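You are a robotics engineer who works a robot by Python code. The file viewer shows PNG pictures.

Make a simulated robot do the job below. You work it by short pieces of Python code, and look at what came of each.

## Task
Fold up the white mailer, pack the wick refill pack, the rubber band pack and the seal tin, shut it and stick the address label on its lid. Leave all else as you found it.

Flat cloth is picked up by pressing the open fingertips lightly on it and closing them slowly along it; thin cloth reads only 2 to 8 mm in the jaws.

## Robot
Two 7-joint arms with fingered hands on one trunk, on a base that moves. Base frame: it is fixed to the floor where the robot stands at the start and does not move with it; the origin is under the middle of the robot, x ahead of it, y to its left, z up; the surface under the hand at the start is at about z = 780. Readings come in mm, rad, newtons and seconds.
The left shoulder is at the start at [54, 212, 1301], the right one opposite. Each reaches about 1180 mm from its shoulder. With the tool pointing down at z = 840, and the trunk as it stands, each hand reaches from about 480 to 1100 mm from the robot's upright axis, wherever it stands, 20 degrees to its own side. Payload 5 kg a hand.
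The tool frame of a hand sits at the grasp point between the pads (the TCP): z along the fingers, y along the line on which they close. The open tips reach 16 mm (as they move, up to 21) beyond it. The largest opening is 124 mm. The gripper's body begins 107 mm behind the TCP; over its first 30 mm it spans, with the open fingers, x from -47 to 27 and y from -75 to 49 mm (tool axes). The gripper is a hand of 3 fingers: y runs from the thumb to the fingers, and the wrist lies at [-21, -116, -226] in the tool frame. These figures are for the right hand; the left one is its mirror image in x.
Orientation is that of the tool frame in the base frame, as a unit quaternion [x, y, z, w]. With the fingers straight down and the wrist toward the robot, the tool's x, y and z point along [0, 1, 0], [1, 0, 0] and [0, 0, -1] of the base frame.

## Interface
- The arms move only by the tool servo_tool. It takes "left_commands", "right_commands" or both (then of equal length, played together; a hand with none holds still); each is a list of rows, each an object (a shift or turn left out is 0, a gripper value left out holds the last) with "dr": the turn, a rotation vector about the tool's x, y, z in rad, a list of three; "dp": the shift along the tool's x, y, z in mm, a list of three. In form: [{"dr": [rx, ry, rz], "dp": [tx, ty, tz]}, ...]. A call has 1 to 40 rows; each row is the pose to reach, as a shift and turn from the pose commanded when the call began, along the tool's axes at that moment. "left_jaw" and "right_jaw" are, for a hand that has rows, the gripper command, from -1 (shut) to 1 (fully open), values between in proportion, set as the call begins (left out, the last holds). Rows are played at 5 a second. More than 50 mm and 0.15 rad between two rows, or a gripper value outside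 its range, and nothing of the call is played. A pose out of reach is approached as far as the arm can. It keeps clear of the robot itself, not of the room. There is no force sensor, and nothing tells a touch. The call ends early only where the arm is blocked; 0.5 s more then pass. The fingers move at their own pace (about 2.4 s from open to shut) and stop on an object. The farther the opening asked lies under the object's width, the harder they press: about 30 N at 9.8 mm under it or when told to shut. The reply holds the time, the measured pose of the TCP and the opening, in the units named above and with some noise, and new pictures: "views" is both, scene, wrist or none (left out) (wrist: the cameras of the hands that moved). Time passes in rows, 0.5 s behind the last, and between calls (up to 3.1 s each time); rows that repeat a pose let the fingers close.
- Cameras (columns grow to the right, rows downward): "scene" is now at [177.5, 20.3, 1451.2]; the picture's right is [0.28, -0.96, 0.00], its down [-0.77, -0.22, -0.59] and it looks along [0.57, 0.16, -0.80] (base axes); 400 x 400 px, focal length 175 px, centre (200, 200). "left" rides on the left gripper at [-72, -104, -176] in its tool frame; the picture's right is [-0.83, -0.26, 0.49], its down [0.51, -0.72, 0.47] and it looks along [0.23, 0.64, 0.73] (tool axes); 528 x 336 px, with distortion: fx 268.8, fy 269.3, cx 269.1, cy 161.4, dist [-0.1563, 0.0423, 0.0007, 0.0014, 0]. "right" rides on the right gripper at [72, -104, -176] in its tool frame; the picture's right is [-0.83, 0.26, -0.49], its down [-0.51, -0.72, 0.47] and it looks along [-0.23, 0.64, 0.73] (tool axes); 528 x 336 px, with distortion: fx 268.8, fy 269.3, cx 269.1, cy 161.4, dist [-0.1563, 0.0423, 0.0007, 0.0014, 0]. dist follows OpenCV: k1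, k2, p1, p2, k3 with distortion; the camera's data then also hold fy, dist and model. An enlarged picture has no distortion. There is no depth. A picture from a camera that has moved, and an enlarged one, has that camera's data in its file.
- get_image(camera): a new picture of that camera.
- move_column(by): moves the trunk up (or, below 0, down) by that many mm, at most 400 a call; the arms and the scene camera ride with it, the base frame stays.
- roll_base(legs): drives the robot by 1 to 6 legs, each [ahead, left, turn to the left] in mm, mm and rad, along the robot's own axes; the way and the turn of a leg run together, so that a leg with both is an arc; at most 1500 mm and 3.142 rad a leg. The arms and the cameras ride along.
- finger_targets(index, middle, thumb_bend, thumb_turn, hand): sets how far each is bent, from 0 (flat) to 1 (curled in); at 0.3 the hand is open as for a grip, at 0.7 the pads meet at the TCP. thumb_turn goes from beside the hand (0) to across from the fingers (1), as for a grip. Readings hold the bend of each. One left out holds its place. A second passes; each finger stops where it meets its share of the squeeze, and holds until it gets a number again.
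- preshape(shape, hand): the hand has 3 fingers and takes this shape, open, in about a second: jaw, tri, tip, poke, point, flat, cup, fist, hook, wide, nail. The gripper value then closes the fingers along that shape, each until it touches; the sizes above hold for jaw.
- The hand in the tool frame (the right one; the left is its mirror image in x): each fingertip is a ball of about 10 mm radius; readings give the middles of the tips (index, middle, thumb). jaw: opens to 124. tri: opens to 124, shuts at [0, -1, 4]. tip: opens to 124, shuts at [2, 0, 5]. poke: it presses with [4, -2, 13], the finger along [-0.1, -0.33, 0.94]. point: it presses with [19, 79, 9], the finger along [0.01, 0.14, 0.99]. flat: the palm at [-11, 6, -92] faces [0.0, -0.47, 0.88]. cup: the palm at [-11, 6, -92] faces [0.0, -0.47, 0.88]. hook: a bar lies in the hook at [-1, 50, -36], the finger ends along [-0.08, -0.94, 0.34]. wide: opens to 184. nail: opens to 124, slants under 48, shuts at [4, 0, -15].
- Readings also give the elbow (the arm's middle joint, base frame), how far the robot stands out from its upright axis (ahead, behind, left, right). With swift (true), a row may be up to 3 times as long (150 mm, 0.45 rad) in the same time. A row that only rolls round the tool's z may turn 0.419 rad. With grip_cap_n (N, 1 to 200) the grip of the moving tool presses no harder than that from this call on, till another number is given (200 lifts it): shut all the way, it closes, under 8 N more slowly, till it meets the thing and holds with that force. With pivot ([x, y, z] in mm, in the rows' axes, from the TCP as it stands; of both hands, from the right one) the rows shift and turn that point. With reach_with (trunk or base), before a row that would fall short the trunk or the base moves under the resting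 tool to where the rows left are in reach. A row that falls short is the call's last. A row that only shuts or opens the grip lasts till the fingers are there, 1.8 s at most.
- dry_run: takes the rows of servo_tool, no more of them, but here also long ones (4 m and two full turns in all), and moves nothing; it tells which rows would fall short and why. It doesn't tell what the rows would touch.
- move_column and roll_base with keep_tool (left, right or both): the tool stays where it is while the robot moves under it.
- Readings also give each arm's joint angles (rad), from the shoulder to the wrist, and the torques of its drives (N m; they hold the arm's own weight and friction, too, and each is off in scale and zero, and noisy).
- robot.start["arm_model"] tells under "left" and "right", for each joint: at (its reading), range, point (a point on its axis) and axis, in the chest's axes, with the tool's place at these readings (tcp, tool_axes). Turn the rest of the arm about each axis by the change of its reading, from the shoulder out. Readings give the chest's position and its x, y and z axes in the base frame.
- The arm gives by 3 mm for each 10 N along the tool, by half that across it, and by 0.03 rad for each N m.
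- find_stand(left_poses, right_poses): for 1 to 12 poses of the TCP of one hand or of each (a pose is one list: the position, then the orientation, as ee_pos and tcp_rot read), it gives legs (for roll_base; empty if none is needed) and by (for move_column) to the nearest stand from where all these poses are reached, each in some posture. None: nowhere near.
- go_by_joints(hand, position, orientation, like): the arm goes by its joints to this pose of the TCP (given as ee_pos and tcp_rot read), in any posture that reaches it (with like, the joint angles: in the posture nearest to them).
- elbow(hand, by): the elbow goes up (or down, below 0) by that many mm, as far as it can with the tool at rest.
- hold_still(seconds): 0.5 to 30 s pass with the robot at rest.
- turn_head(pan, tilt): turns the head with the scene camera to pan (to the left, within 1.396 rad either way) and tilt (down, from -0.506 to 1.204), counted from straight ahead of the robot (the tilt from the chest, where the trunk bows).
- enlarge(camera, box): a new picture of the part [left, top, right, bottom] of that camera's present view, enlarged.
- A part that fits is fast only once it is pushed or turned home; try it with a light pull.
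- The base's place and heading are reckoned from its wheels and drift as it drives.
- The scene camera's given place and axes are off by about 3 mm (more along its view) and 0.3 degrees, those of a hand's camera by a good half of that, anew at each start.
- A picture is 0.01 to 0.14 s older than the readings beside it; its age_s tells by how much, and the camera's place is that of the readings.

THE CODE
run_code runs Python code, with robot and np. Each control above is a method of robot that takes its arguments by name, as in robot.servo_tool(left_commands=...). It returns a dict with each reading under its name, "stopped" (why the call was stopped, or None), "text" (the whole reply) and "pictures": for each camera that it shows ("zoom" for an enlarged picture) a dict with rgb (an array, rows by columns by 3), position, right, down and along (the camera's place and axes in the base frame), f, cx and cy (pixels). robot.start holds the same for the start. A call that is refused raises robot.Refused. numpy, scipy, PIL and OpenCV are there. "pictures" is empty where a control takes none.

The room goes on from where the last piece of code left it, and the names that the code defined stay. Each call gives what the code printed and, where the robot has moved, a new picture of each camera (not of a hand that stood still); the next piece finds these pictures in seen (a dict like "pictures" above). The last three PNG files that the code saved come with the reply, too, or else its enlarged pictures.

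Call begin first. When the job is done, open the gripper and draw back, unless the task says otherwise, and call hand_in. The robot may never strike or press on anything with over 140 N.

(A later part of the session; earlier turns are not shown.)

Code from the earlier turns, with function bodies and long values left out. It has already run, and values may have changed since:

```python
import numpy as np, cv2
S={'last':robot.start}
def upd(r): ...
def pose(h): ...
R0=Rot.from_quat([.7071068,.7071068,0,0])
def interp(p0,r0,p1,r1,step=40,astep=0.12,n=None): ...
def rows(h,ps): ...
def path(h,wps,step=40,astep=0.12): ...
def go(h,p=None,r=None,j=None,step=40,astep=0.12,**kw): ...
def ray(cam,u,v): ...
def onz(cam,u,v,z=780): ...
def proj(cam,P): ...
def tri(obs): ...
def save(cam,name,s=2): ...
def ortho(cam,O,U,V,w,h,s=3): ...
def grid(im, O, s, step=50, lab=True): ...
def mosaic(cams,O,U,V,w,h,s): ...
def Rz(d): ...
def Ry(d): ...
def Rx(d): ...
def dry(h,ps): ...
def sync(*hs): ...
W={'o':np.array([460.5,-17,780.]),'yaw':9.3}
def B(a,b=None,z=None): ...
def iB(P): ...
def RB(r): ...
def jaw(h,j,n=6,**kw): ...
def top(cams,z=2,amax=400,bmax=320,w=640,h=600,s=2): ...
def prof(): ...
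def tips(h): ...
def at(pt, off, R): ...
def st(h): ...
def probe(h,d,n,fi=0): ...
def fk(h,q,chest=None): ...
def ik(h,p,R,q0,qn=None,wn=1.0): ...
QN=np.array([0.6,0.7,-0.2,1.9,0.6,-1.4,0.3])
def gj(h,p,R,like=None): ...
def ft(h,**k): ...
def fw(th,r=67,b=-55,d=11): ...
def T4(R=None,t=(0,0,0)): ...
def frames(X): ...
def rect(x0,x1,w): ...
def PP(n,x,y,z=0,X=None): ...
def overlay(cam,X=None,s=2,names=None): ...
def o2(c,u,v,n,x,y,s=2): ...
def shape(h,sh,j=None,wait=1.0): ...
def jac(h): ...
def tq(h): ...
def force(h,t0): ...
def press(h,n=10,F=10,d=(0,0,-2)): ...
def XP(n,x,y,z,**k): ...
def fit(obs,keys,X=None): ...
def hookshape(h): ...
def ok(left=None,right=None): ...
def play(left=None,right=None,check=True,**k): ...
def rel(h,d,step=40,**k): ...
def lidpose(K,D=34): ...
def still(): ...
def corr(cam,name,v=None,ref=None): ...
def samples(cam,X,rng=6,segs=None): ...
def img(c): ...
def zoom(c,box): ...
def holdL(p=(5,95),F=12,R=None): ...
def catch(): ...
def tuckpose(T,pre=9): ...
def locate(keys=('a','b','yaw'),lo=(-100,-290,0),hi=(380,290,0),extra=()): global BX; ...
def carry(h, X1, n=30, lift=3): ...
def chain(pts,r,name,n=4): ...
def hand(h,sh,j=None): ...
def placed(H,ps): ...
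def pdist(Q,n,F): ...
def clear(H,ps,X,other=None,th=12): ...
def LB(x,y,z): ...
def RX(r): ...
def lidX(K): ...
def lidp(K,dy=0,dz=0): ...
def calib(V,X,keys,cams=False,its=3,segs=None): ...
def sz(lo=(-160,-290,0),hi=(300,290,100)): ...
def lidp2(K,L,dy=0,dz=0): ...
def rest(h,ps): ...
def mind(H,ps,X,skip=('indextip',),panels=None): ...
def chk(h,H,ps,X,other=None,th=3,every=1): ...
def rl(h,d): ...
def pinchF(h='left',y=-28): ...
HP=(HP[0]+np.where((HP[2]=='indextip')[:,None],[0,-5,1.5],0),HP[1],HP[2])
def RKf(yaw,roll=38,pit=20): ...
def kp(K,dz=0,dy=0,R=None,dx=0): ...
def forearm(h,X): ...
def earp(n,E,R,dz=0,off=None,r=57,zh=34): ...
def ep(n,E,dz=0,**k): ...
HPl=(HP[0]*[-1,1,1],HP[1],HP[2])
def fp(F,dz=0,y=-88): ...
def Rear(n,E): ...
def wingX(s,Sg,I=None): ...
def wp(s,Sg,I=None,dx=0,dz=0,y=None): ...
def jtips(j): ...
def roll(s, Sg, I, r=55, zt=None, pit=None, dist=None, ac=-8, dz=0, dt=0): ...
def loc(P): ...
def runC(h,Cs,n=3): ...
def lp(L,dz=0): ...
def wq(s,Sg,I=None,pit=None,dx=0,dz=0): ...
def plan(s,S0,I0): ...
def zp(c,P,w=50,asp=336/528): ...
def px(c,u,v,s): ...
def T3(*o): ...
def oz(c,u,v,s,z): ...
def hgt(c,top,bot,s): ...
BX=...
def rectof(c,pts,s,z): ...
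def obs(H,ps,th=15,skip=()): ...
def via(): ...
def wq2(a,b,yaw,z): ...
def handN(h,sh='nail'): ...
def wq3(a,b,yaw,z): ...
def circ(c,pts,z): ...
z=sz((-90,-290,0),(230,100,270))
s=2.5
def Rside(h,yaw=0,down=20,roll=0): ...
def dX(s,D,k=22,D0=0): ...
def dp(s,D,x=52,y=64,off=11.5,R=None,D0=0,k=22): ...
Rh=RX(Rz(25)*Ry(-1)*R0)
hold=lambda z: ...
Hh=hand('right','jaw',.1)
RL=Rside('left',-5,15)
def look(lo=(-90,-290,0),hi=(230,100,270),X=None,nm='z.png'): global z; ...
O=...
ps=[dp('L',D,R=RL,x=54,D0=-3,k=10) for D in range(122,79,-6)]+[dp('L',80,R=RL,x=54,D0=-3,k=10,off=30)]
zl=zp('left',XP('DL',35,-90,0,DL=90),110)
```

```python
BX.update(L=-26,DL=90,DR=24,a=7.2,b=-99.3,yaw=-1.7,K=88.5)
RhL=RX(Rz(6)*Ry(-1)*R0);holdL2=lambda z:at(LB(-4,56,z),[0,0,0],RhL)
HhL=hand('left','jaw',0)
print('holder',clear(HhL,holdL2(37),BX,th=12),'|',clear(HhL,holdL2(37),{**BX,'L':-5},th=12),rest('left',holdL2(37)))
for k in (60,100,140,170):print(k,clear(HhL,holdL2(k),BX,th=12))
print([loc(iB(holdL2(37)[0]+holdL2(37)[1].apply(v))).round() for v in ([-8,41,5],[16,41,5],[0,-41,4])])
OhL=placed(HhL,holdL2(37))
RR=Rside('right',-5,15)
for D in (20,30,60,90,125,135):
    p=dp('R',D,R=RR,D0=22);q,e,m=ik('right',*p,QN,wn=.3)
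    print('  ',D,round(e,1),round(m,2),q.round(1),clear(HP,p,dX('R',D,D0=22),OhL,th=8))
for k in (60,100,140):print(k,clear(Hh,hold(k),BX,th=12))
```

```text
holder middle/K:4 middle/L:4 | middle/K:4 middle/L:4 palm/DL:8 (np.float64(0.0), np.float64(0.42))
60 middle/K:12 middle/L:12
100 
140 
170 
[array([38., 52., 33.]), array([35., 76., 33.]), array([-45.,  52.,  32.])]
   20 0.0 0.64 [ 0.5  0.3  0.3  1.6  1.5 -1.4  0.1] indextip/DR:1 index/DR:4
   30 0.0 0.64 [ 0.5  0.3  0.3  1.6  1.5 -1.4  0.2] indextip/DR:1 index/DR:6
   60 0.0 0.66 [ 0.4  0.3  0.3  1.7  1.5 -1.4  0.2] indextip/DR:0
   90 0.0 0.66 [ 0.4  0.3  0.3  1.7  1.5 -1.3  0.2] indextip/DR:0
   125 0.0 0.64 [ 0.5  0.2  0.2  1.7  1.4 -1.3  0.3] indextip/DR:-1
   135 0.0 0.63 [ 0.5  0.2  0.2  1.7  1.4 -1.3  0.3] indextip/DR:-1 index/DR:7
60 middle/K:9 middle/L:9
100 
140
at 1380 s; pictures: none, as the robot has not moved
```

```python
rel('left',[-30,50,20])
rel('right',[0,0,16],step=5)
psr=path('right',[at(LB(-16,-59,130),[0,0,0],Rh)+(25,),at(LB(-60,-230,190),[0,0,0],RX(Rz(45)*R0))])
psl=path('left',[at(LB(-60,190,190),[0,0,0],RX(Rz(-20)*R0))])
chk('right',Hh,psr,BX,th=8);chk('left',HPl,psl,BX,th=15);obs(HPl,psl)
play(right=psr);play(left=psl)
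shape('left','jaw',0);shape('right','point',None,3);st('left');st('right')
look(X=BX)
```

```text
left at [417.9  81.5 939.9] err [ 2.4 -0.  -0.2] rot err 0.005 w 0.2 t 1380.9
right at [ 484.1 -174.1  803.3] err [-0.   0.8 -0.7] rot err 0.004 w 68.8 t 1382.2
right 0 middle/K:7 middle/L:7
right at [ 452.1 -351.1  969.1] err [-0.3  0.5 -0.9] rot err 0.004 w 68.3 t 1384.8
left at [397.9  64.5 969.5] err [ 1.1 -0.2 -0.5] rot err 0.003 w 0.2 t 1388.3
left jaw [0.5, 0.5, 0.5, 1.0] [[-9.4, 39.2, 4.8], [15.0, 40.5, 4.7], [0.1, -41.1, 4.4]]
right point [0.29, 1.0, 1.0, 0.86] [[18.8, 76.5, 0.2], [-13.0, -9.4, -70.6], [23.8, 38.3, -32.4]]
left bend [0.5, 0.5, 0.5, 1.0] tips(tool) [[-9.4, 39.2, 4.8], [15.0, 40.5, 4.7], [0.1, -41.1, 4.4]] 
  tips(work) [[-13.2, 68.7, 184.7], [-3.0, 90.8, 184.7], [-84.3, 107.3, 185.2]] q [0.857, 0.579, -0.574, 2.229, 0.576, -1.621, 0.511]
right bend [0.29, 1.0, 1.0, 0.86] tips(tool) [[18.8, 76.5, 0.2], [-13.0, -9.4, -70.6], [23.8, 38.3, -32.4]] 
  tips(work) [[-16.8, -260.7, 188.9], [-57.7, -342.5, 259.8], [-48.1, -283.1, 221.5]] q [1.103, 1.333, -0.908, 2.073, 1.412, -0.89, -0.108]
at 1397 s; pictures: scene, right, left, z.png
```

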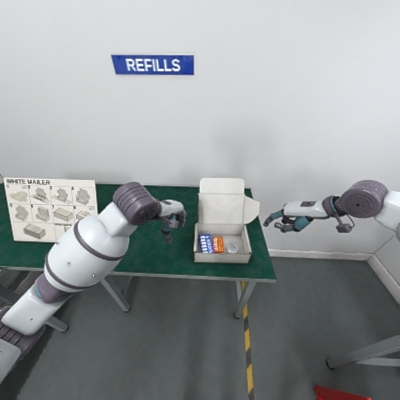

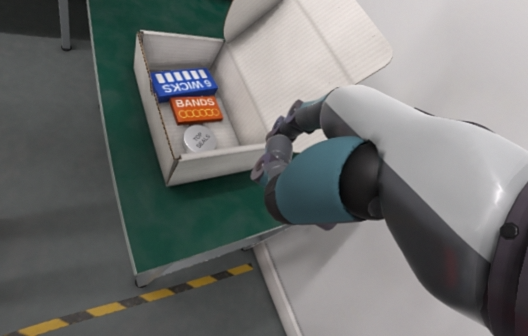

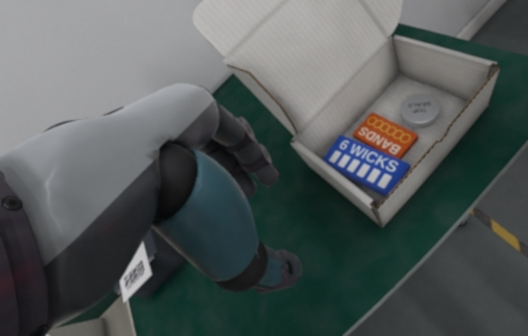

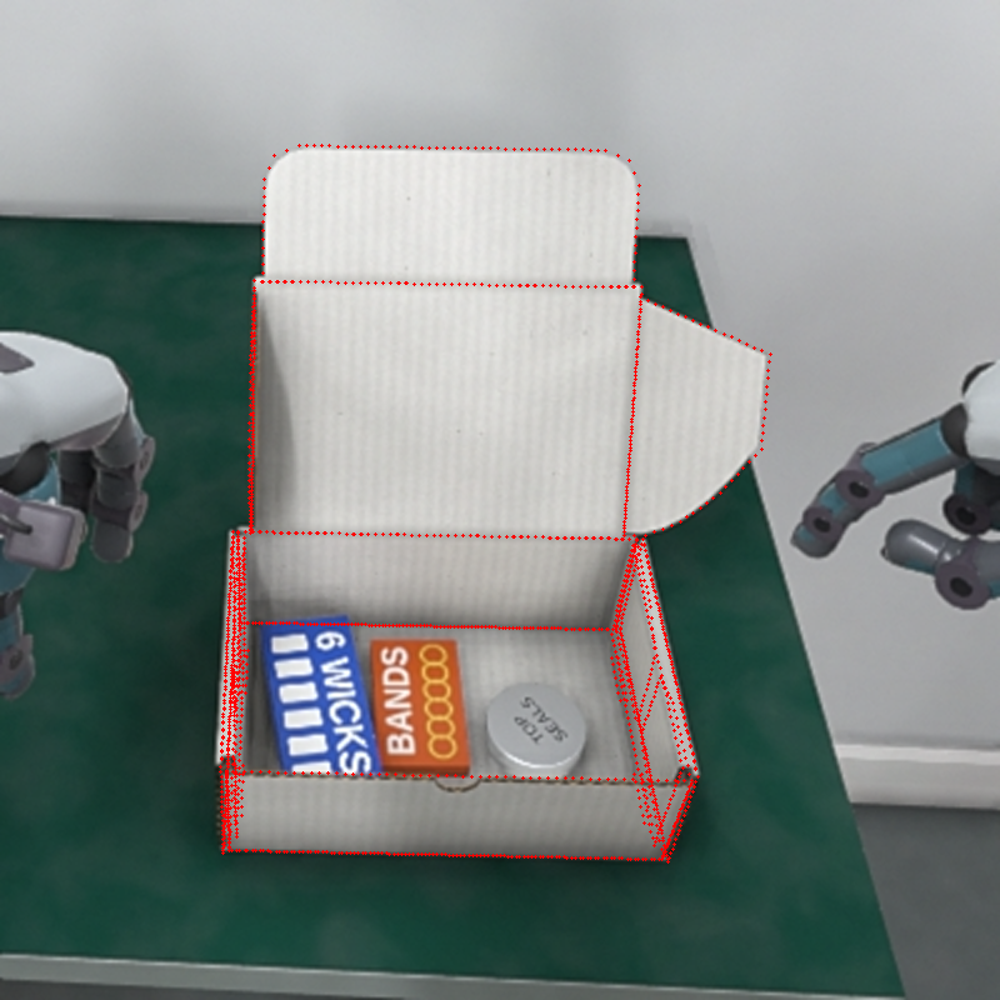

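```python
r=upd(robot.turn_head(pan=-.8,tilt=.8));c=r['pictures']['scene'];
im=cv2.resize(c['rgb'],None,fx=2,fy=2)
p=dp('R',22,off=27,R=RR,x=105,D0=22);q,e,m=ik('right',*p,QN,wn=.3);pts=fk('right',q)[2]
print([iB(x).round() for x in pts])
for x in pts:
    for zz,col in((None,(255,0,0)),(780,(0,0,255))):
        xx=np.array(x,float)
        if zz:xx[2]=zz
        u,v=proj(c,xx)[0];cv2.circle(im,(int(2*u),int(2*v)),4,col,-1)
save(im,'s.png',1.2)
upd(robot.turn_head(pan=0,tilt=.7));
```

```text
[array([-603., -123.,  530.]), array([-604., -206.,  530.]), array([-577., -251.,  396.]), array([-482., -368.,   95.]), array([-352., -434.,   93.]), array([ -85., -553.,  162.]), array([ -55., -509.,  150.])]
at 1400 s; pictures: scene, s.png
```

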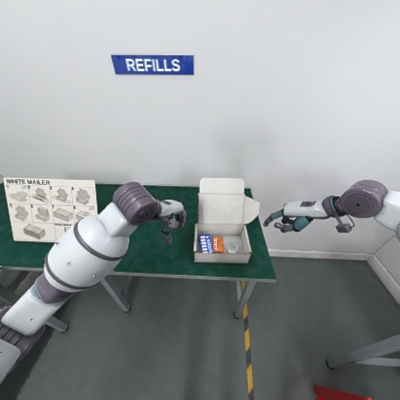

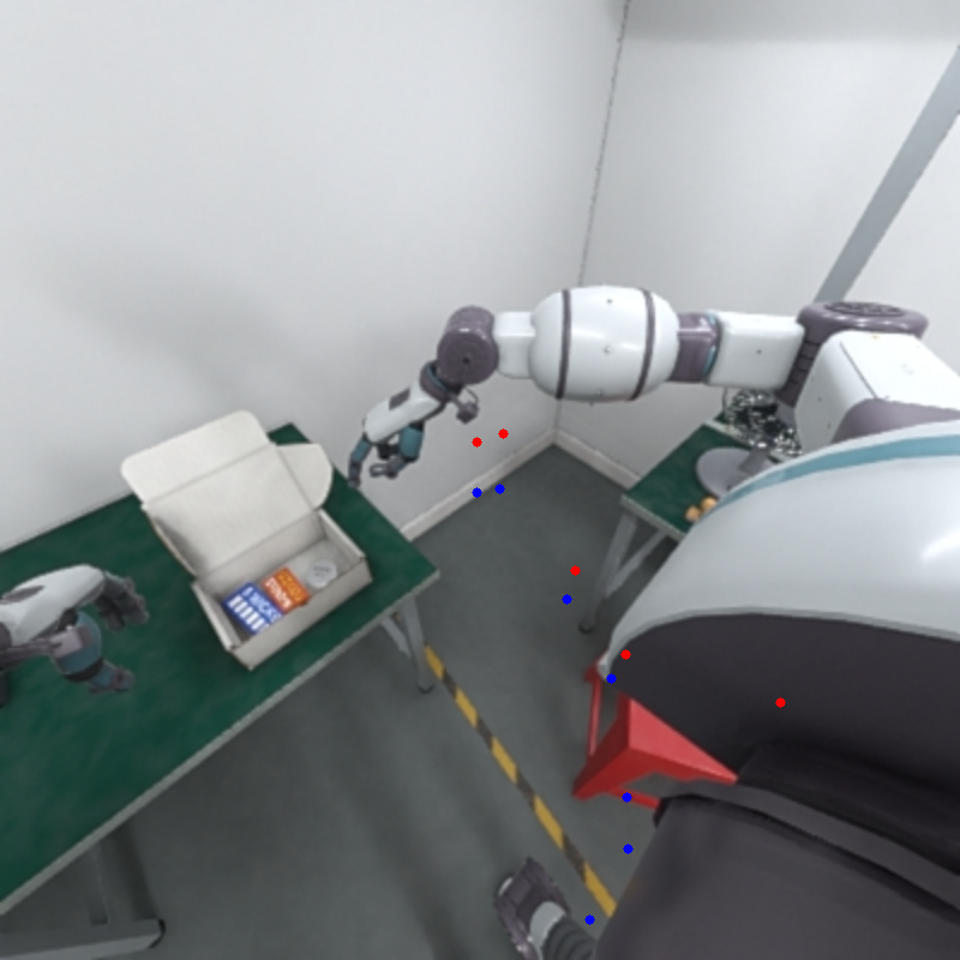

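```python
print(oz(c,622,498,2.4,0),oz(c,705,425,2.4,0),oz(c,690,540,2.4,0),iB(S['last']['right_elbow']))
p0=dp('R',22,off=27,R=RR,x=105,D0=22)
psr=path('right',[(p0[0]+Rz(W['yaw']).apply([-40,-30,25]),p0[1]),p0])
psl=path('left',[at(LB(-45,60,160),[0,0,0],RhL),at(LB(-16,56,130),[0,0,0],RhL),at(LB(-8,56,70),[0,0,0],RhL)+(25,),holdL2(42)+(12,)])
chk('right',HP,psr,BX,th=15);chk('left',HhL,psl,BX,th=8)
play(right=psr);play(left=psl);still();press('left',9,22,(0,0,-2));st('left');st('right');print(iB(S['last']['right_elbow']))
look()
```

```text
[-295.5 -719.5    0. ] [ -320.7 -1100.6     0. ] [-454.3 -712.9    0. ] [-498.6 -665.9  440.8]
left 11 middle/K:6 middle/L:6
right at [ 525.6 -332.7  905. ] err [-2.1  2.6  1. ] rot err 0.004 w 118.9 t 1403.3
left at [470.4 -62.4 821.4] err [ 0.3 -1.7 -0.6] rot err 0.004 w 61.5 t 1406.2
cmd [  4.9 -43.2  40. ] err [ 0.7 -1.5  0.5] tipz [36.3 36.4 35.5] F [ 0.1 -0.8 -0.4]
cmd [  4.9 -43.2  38. ] err [ 0.8 -1.5  2. ] tipz [35.8 35.9 35. ] F [ 0.5 -1.5 -4.1]
cmd [  4.9 -43.2  36. ] err [-0.5 -1.1  2.2] tipz [33.9 33.9 33.4] F [ 1.8 -1.9 -7.8]
cmd [  4.9 -43.2  34. ] err [-0.3 -1.2  3.9] tipz [33.5 33.5 33.2] F [  0.3  -1.6 -11.1]
cmd [  4.9 -43.2  32. ] err [-0.1 -1.4  5.7] tipz [33.2 33.2 33. ] F [  0.1  -2.2 -15.4]
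cmd [  4.9 -43.2  30. ] err [ 0.7 -2.3  8.3] tipz [33.8 33.8 33.6] F [  0.9  -2.6 -17.7]
cmd [  4.9 -43.2  28. ] err [ 0.8 -2.6 10.1] tipz [34.5 32.9 34.5] F [  0.6  -2.3 -21.1]
cmd [  4.9 -43.2  26. ] err [ 0.9 -2.2 11.8] tipz [33.  33.4 34.4] F [  0.1  -2.4 -24.3]
left bend [0.5, 0.5, 0.5, 1.0] tips(tool) [[-8.1, 40.9, 4.9], [15.9, 41.9, 4.4], [0.2, -41.7, 3.3]] 
  tips(work) [[47.1, -50.9, 33.0], [46.5, -26.8, 33.4], [-35.9, -48.0, 34.4]] q [0.834, 0.258, -0.843, 1.861, 0.017, -1.592, 0.939]
right bend [0.29, 1.0, 1.0, 0.86] tips(tool) [[18.8, 76.5, 0.2], [-13.0, -9.4, -70.6], [23.8, 38.3, -32.4]] 
  tips(work) [[91.2, -312.0, 141.9], [9.7, -393.3, 130.1], [54.8, -344.2, 155.4]] q [0.576, 0.981, -0.447, 1.506, 2.456, -0.771, -0.209]
[-515.5 -600.8  263.3]
at 1411 s; pictures: scene, right, left, z.png
```

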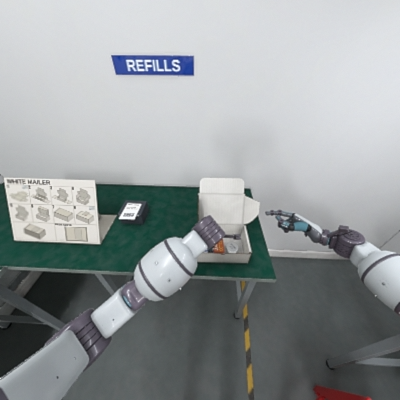

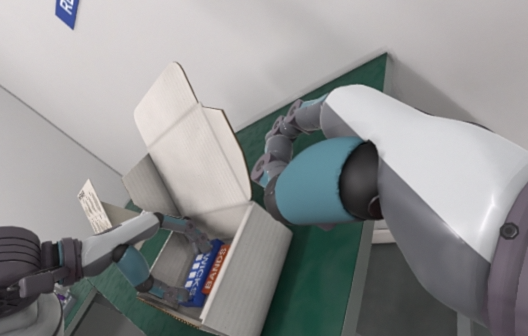

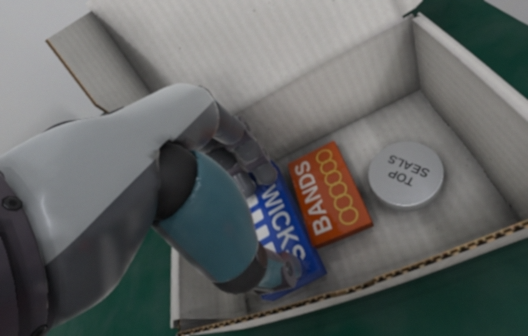

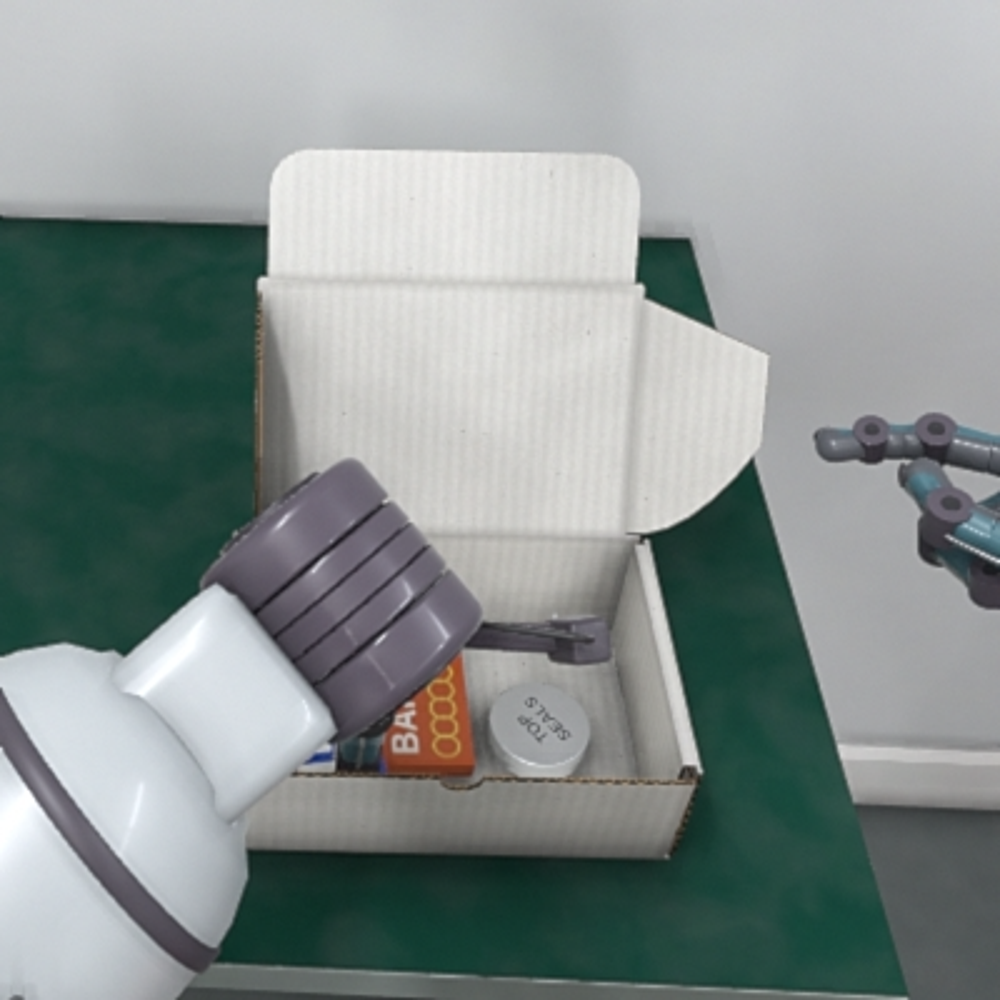

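```python
ps=path('right',[dp('R',22,off=22,R=RR,x=54,D0=22)+(15,)])+[dp('R',D,R=RR,x=54,D0=22) for D in range(22,91,5)]
play(right=ps);look(X=dX('R',87,D0=22),nm='z0.png')
ps=[dp('R',D,R=RR,x=54,D0=22,k=10) for D in range(92,121,4)]
play(right=ps);look(X=dX('R',120,10,D0=22),nm='z1.png')
ps=[dp('R',D,R=RR,x=54,D0=22,k=10) for D in range(114,75,-6)]+[dp('R',76,R=RR,x=54,D0=22,k=10,off=30)]
play(right=ps);still();look(X={**BX,'DR':90})
```

```text
right at [ 476.5 -247.8  921.6] err [-2.9 -0.1 -0. ] rot err 0.007 w 0.0 t 1414.6
right at [ 482.3 -215.8  924.3] err [-2.4 -0.4  1.5] rot err 0.008 w 0.0 t 1416.8
right at [ 488.  -272.9  917.3] err [-0.7  1.7 -0.4] rot err 0.006 w 0.0 t 1419.6
at 1420 s; pictures: scene, right, z0.png, z1.png, z.png
```

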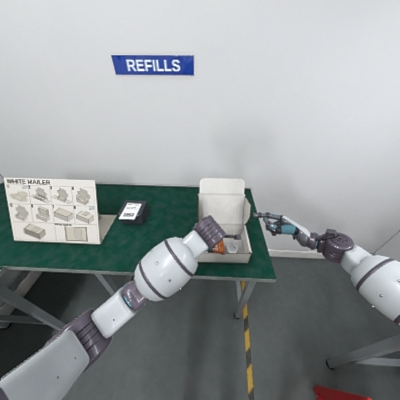

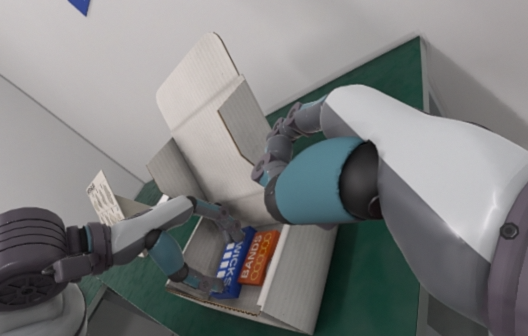

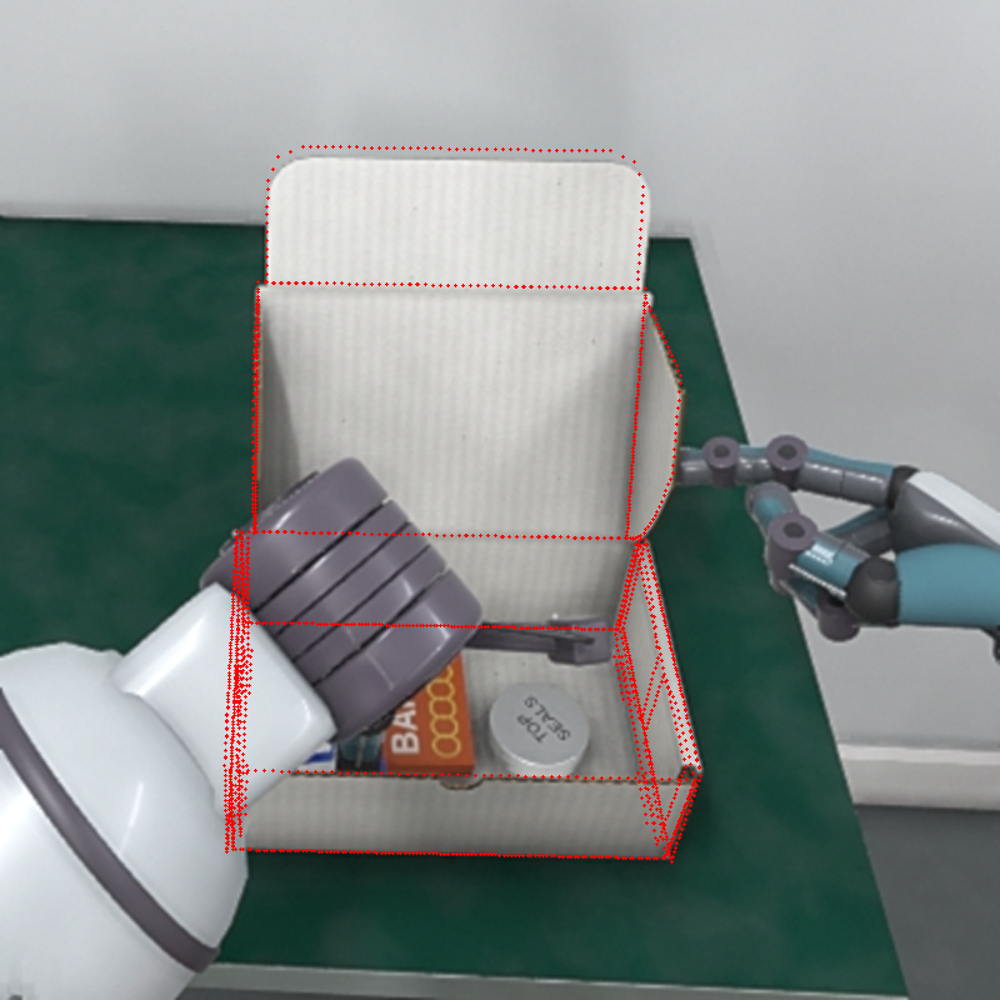

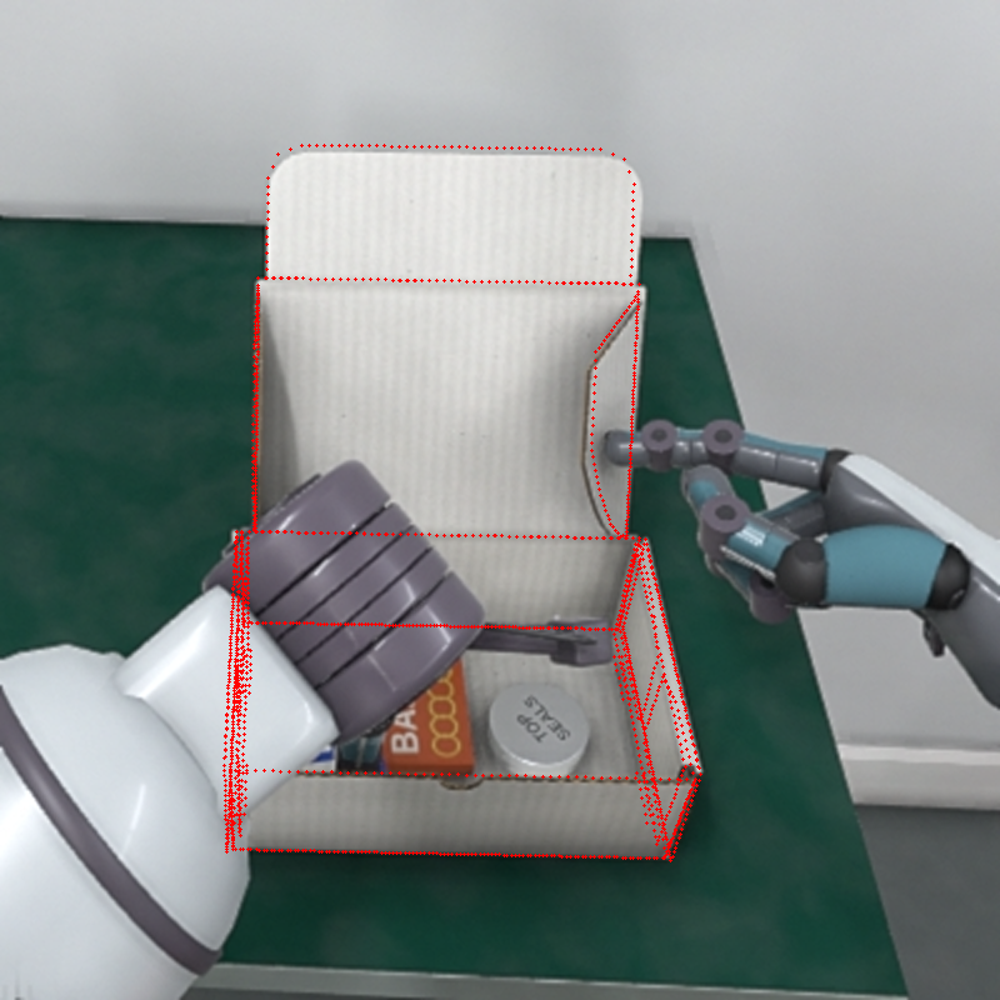

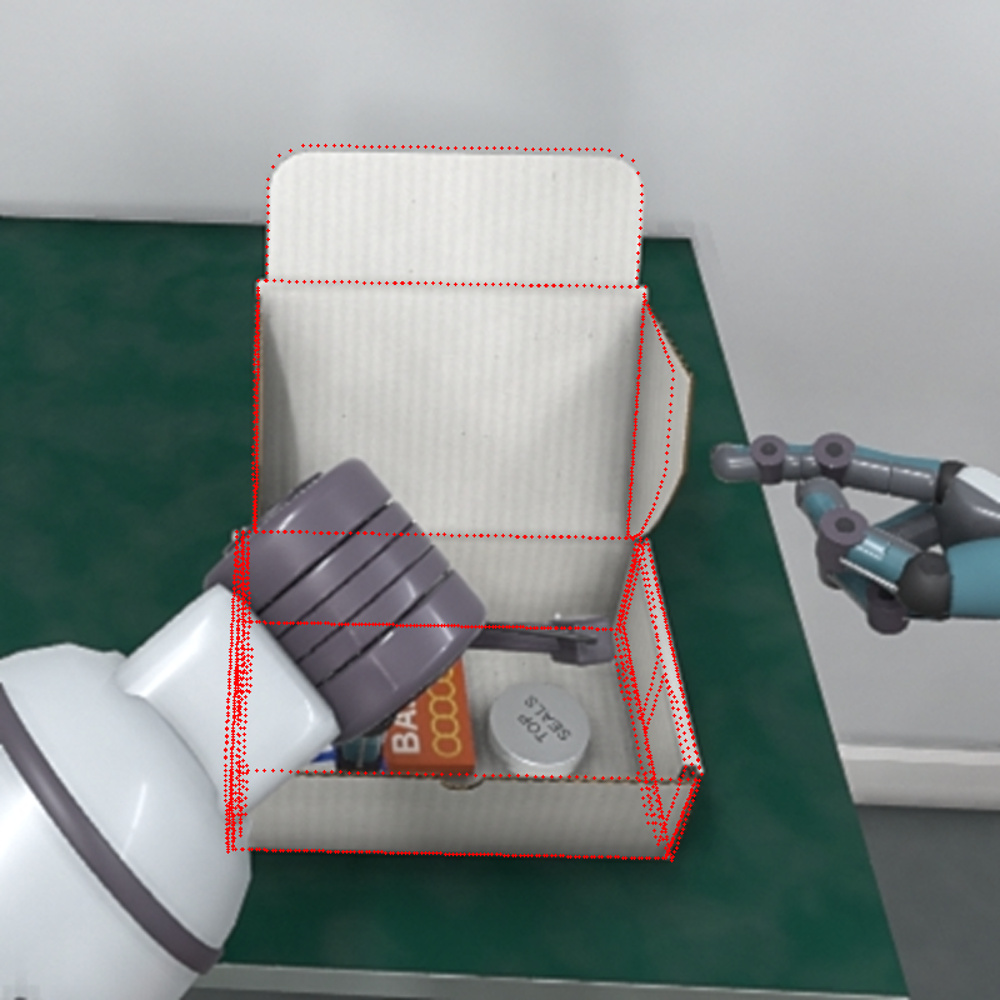

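```python
ps=[dp('R',D,R=RR,x=54,D0=22,k=10) for D in list(range(80,127,6))+[126,129,131]]
play(right=ps)
ps=[dp('R',D,R=RR,x=54,D0=22,k=10) for D in range(124,79,-6)]+[dp('R',80,R=RR,x=54,D0=22,k=10,off=30)]
play(right=ps);still();look(X={**BX,'DR':90})
zr=zp('right',XP('L',120,-20,30),130);save(overlay(zr,{**BX,'DR':90}),'zr.png',1)
```

```text
right at [ 489.3 -202.5  919.9] err [ 0.2  2.5 -0.8] rot err 0.005 w 0.0 t 1422.8
right at [ 485.2 -270.2  917.8] err [-1.4  1.4 -1.3] rot err 0.006 w 119.0 t 1425.1
at 1426 s; pictures: scene, right, z.png, zr.png
```

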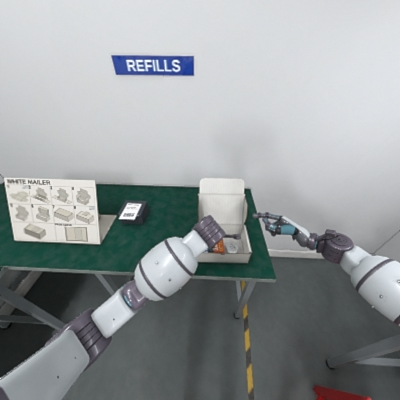

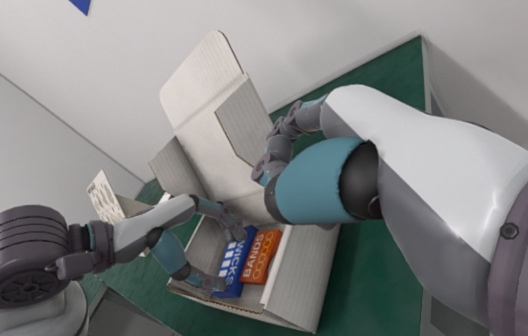

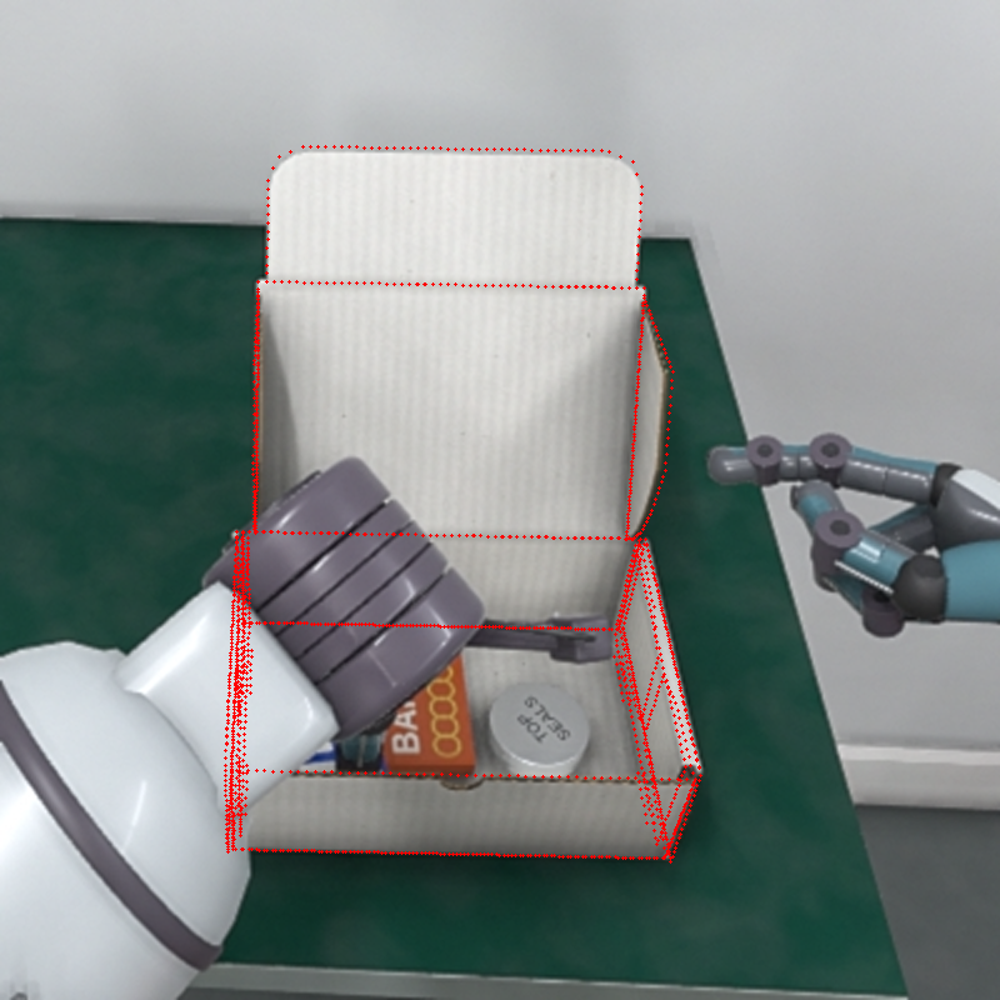

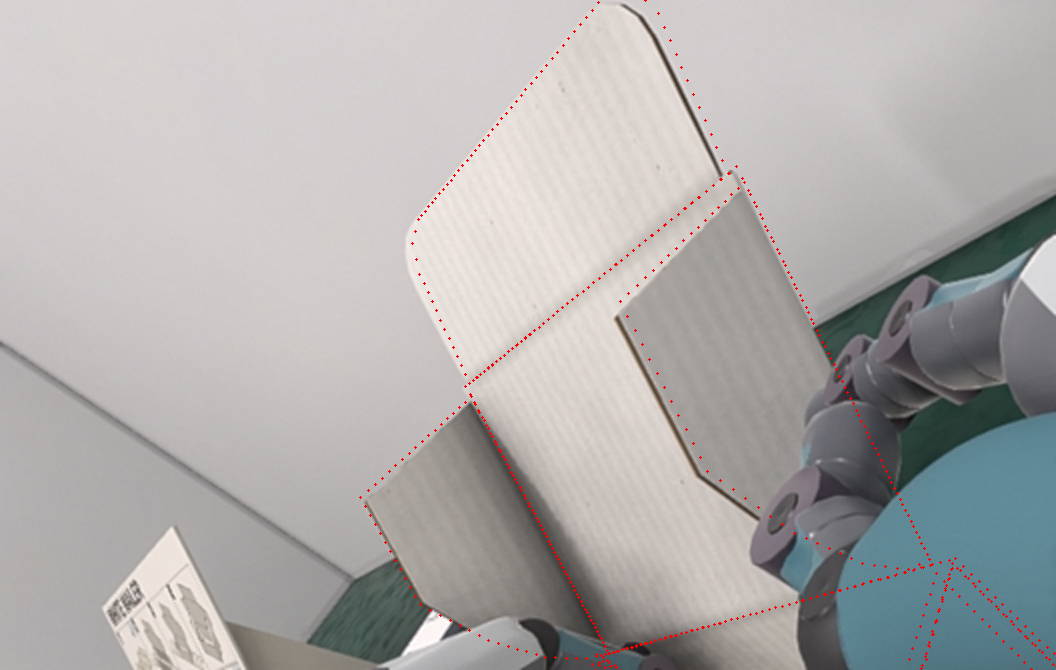

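```python
BX.update(L=-25,DR=93,T=0)
OhL=placed(HhL,pose('left'))
def tp_(T,lag,L=-27,x=60,y=-55,lean=22,back=0):
    X={**BX,'T':T,'L':L};pitch=X['K']+L+T-90+lag
    R=RX(Ry(-pitch)*Rx(lean)*R0)
    return at(PP('T',x+back,y,0,X),[-3,-1,4],R)
Hs=hand('right','jaw',-.97)
lagf=lambda T:np.interp(T,[0,15,40,95],[8,16,8,-14])
for lean in (22,-22):
  for T in (0,20,45,70,95):
    p=tp_(T,lagf(T),lean=lean);q,e,m=ik('right',*p,QN,wn=.3)
    print(lean,T,iB(p[0]+p[1].apply([-21,-116,-226])).round(),round(e,1),round(m,2),q.round(1),clear(Hs,p,{**BX,'T':T,'L':-27},OhL,th=12))
```

```text
22 0 [ 141. -261.  493.] 0.0 0.22 [ 1.2  0.3 -0.3  1.4  0.7 -1.8  0.6] indextip/T:-1 thumbtip/T:-1 middletip/T:0 index/T:3 thumb/T:12
22 20 [  21. -258.  459.] 0.0 0.55 [ 1.   0.4 -0.2  1.8  0.6 -1.5  0.5] indextip/T:-2 thumbtip/T:-1 middletip/T:0 index/T:2
22 45 [ -54. -255.  411.] 0.0 0.53 [ 0.8  0.4 -0.2  2.   0.5 -1.2  0.5] indextip/T:-1 thumbtip/T:-1 middletip/T:0 index/T:4 thumb/T:11
22 70 [-109. -254.  345.] 0.0 0.44 [ 0.6  0.4 -0.1  2.1  0.4 -0.9  0.4] middletip/T:-1 thumbtip/T:-1 indextip/T:0 index/T:6 thumb/T:9
22 95 [-141. -253.  265.] 0.0 0.45 [ 0.4  0.3 -0.1  2.1  0.4 -0.5  0.2] middletip/T:-2 thumbtip/T:-1 indextip/T:0 cam/otherhand-15:0 thumb/T:7 index/T:8
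-22 0 [151. -89. 506.] 0.0 0.04 [ 1.4  0.2 -0.6  1.3  0.3 -2.   0.2] middletip/T:-1 thumbtip/T:-1 indextip/T:0 index/T:3 thumb/T:11
-22 20 [ 25. -85. 473.] 0.0 0.22 [ 1.2  0.3 -0.6  1.8  0.  -1.8  0.4] middletip/T:-2 thumbtip/T:-1 indextip/T:0 index/T:2 middle/T:11
-22 45 [-54. -83. 423.] 0.0 0.39 [ 1.   0.3 -0.6  2.  -0.2 -1.6  0.5] middletip/T:-1 thumbtip/T:-1 indextip/T:0 index/T:4 thumb/T:10
-22 70 [-112.  -81.  356.] 0.0 0.46 [ 0.8  0.3 -0.6  2.1 -0.5 -1.4  0.6] cam/otherhand-15:-21 wrist/otherhand-15:-11 indextip/T:-1 thumbtip/T:-1 middletip/T:0 index/T:5 thumb/T:8
-22 95 [-146.  -80.  273.] 0.0 0.46 [ 0.7  0.4 -0.6  2.1 -0.9 -1.2  0.9] cam/otherhand-15:-61 wrist/otherhand-15:-59 ring/otherhand-15:-27 indextip/T:-2 thumbtip/T:-1 middletip/T:0 thumb/T:6 index/T:6 palm/otherhand-15:8
at 1426 s; pictures: none, as the robot has not moved
```

```python
def tp_(T,lag,L=-26,x=59,y=-62,lean=25,back=0):
    X={**BX,'T':T,'L':L};pitch=X['K']+L+T-90+lag
    R=RX(Ry(-pitch)*Rx(lean)*R0)
    return at(PP('T',x+back,y,0,X),[-3,-1,4],R)
rel('right',[-30,-40,40])
ps=path('right',[at(LB(40,-240,290),[0,0,0],RX(Rz(10)*Rx(30)*R0))])
chk('right',HP,ps,BX,th=20);play(right=ps)
shape('right','jaw',-.3);upd(robot.hold_still(seconds=3));st('right')
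Ho=hand('right','jaw',-.3)
ps=path('right',[tp_(0,8,L=-25,back=70),tp_(0,8,L=-25,back=0)+(15,)])
chk('right',Ho,ps,BX,OhL,th=12);print(ok(right=ps))
```

```text
right at [ 462.2 -314.3  958. ] err [-1.3  1.6 -1.1] rot err 0.009 w 119.0 t 1426.6
right at [ 551.9 -346.1 1071.1] err [-0.9  2.2  1.1] rot err 0.004 w 119.0 t 1428.4
right jaw [0.56, 0.56, 0.56, 1.0] [[8.2, 31.2, 4.6], [-14.8, 31.4, 5.5], [-0.2, -32.3, 3.0]]
right bend [0.56, 0.56, 0.56, 1.0] tips(tool) [[8.2, 31.2, 4.6], [-14.8, 31.4, 5.5], [-0.2, -32.3, 3.0]] 
  tips(work) [[68.3, -324.6, 290.7], [71.4, -343.8, 278.4], [6.7, -342.0, 287.5]] q [1.101, 1.22, -0.682, 1.833, 1.587, -0.953, 0.436]
True
at 1436 s; pictures: scene, right
```

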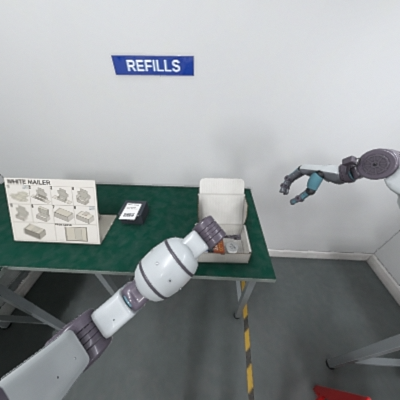

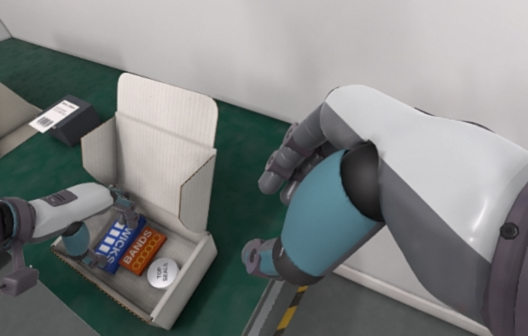

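```python
play(right=ps);st('right')
print([ (np.linalg.inv(frames(BX)['T'])@np.r_[t,1])[:3].round(1) for t in tips('right')])
look((-90,-290,0),(230,100,330))
```

```text
right at [ 658.2 -152.6 1046.1] err [0.3 1.1 0.2] rot err 0.005 w 43.7 t 1439.0
right bend [0.56, 0.56, 0.56, 1.0] tips(tool) [[8.2, 31.2, 4.6], [-14.8, 31.4, 5.5], [0.1, -33.8, 2.8]] 
  tips(work) [[205.3, -155.7, 255.6], [201.6, -176.1, 245.5], [142.9, -162.1, 274.4]] q [1.475, 0.682, -0.934, 1.461, 1.25, -1.354, 0.834]
[array([ 68. , -50.5, -31.6]), array([ 57.7, -71. , -33.4]), array([ 57.1, -58.8,  32.5])]
at 1439 s; pictures: scene, right, z.png
```

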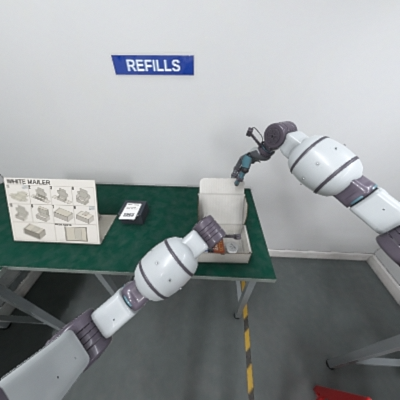

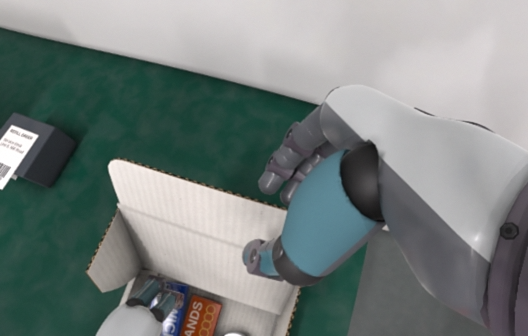

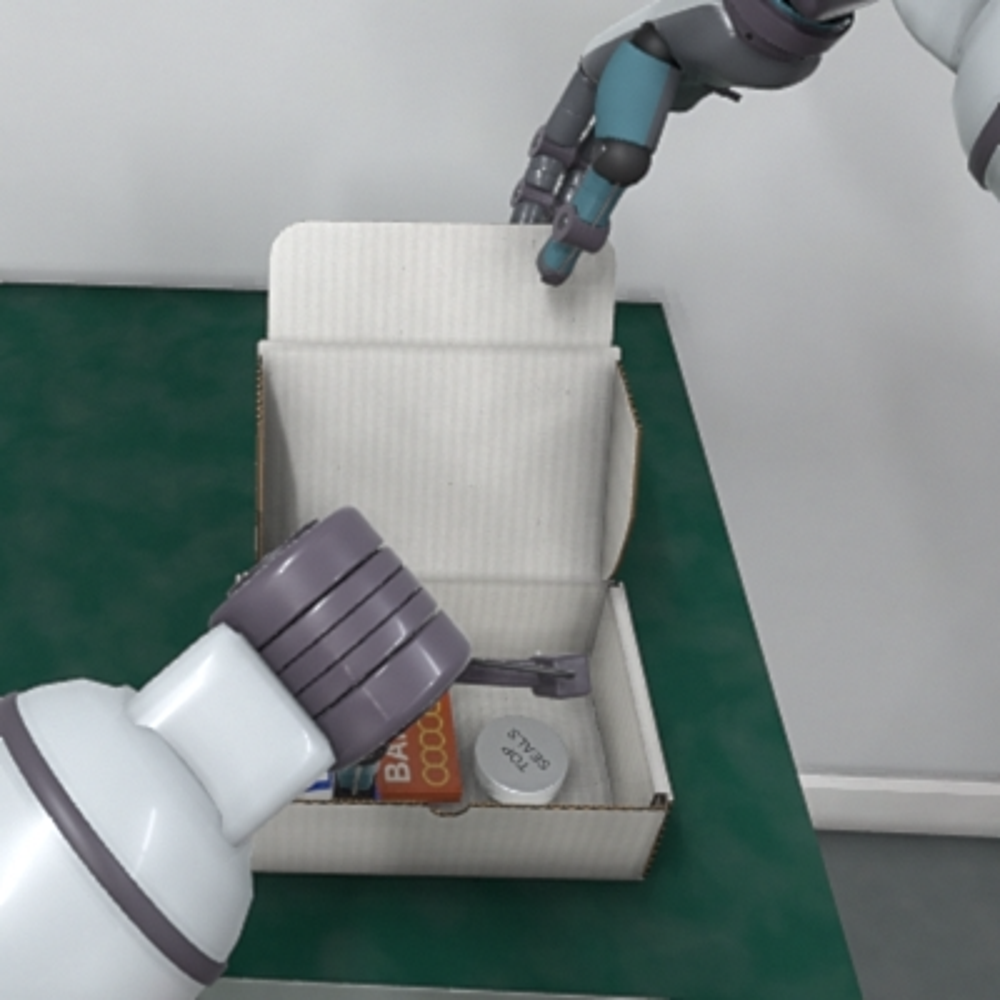

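```python
play(right=[tp_(0,8,L=-25,x=55)]*2,quiet=True)
jaw('right',-1,9,grip_cap_n=25);st('right')
ps=[tp_(T,lagf(T),L=-25,x=55) for T in range(2,41,3)]
t0=tq('right');play(right=ps);st('right');print(force('right',t0))
look((-90,-290,0),(230,100,330),X={**BX,'T':38})
```

```text
right bend [0.71, 0.71, 0.68, 1.0] tips(tool) [[7.2, 6.1, 3.8], [-16.4, 4.6, 3.7], [0.5, -10.9, 1.7]] 
  tips(work) [[178.9, -155.4, 260.0], [173.8, -176.7, 251.1], [162.3, -162.0, 264.4]] q [1.466, 0.686, -0.934, 1.468, 1.248, -1.351, 0.838]
right at [ 616.9 -159.1 1052.2] err [-0.8 -0.1  4.6] rot err 0.006 w 0.0 t 1446.9
right bend [0.7, 0.71, 0.69, 1.0] tips(tool) [[8.0, 9.0, 5.0], [-16.4, 4.6, 3.7], [2.1, -10.3, 1.8]] 
  tips(work) [[143.0, -154.9, 274.3], [141.4, -177.5, 264.2], [124.6, -161.1, 267.9]] q [1.169, 0.904, -0.848, 1.955, 0.63, -0.848, 1.086]
[-22.   -8.6 -14.6]
at 1447 s; pictures: scene, right, z.png
```

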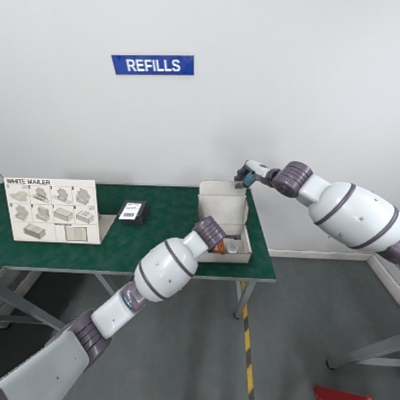

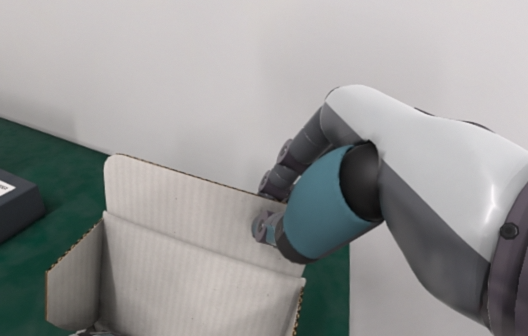

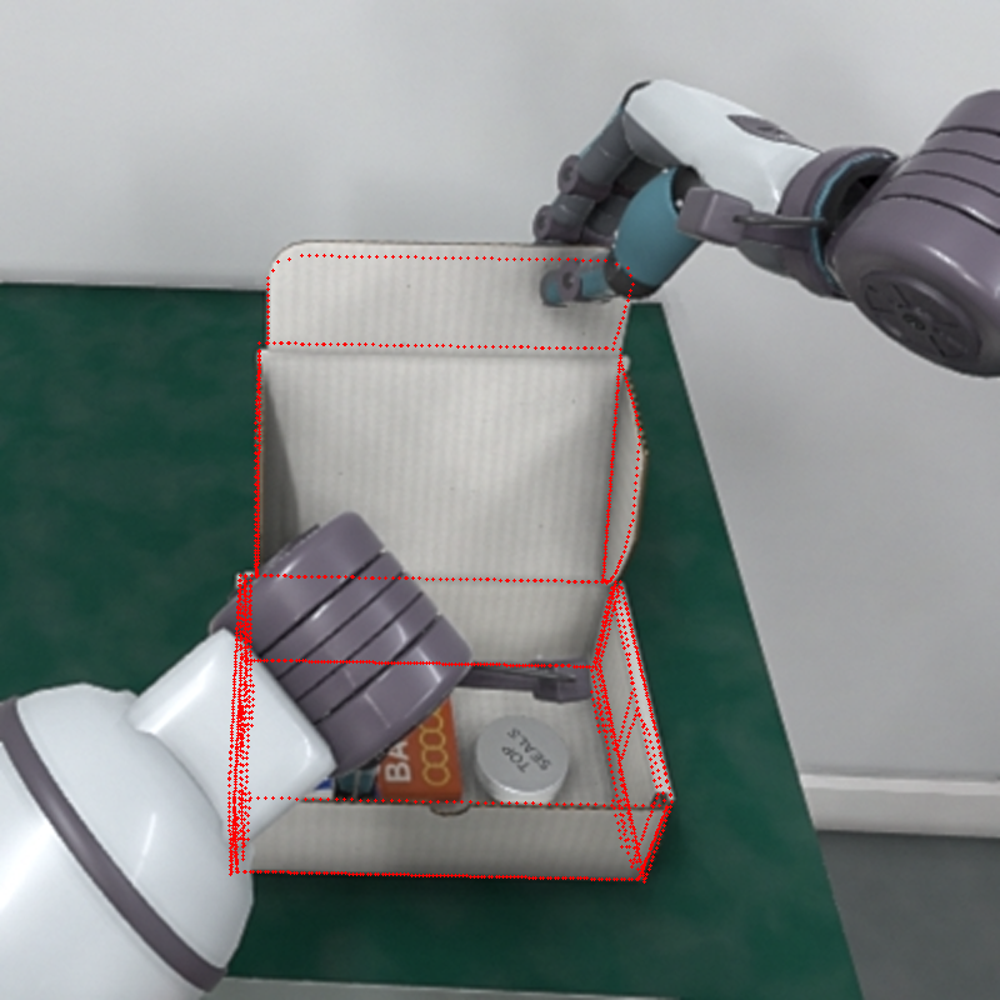

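```python
for Ts in (range(41,53,3),range(53,66,3)):
    play(right=[tp_(T,lagf(T),L=-25,x=55) for T in Ts]);st('right')
look((-90,-290,0),(230,100,330),X={**BX,'T':65})
zl=img('left')
```

```text
right at [ 603.8 -158.8 1052.5] err [-2.4  1.8  8.5] rot err 0.013 w 0.6 t 1448.2
right bend [0.7, 0.71, 0.69, 1.0] tips(tool) [[7.8, 10.5, 5.4], [-15.7, 5.9, 4.6], [1.5, -8.9, 2.7]] 
  tips(work) [[131.3, -152.5, 276.1], [131.0, -174.1, 265.8], [114.1, -158.9, 266.7]] q [1.068, 0.923, -0.812, 2.016, 0.429, -0.757, 1.169]
right at [ 591.3 -159.4 1041.7] err [-2.   2.9  5.3] rot err 0.015 w 0.6 t 1449.7
right bend [0.71, 0.71, 0.69, 1.0] tips(tool) [[5.3, 6.8, 3.7], [-13.0, 6.2, 5.1], [-2.0, -11.9, 2.0]] 
  tips(work) [[114.8, -153.9, 264.9], [119.4, -170.1, 257.4], [100.7, -160.9, 252.4]] q [0.908, 0.906, -0.724, 2.058, 0.164, -0.651, 1.243]
at 1450 s; pictures: scene, right, z.png
```

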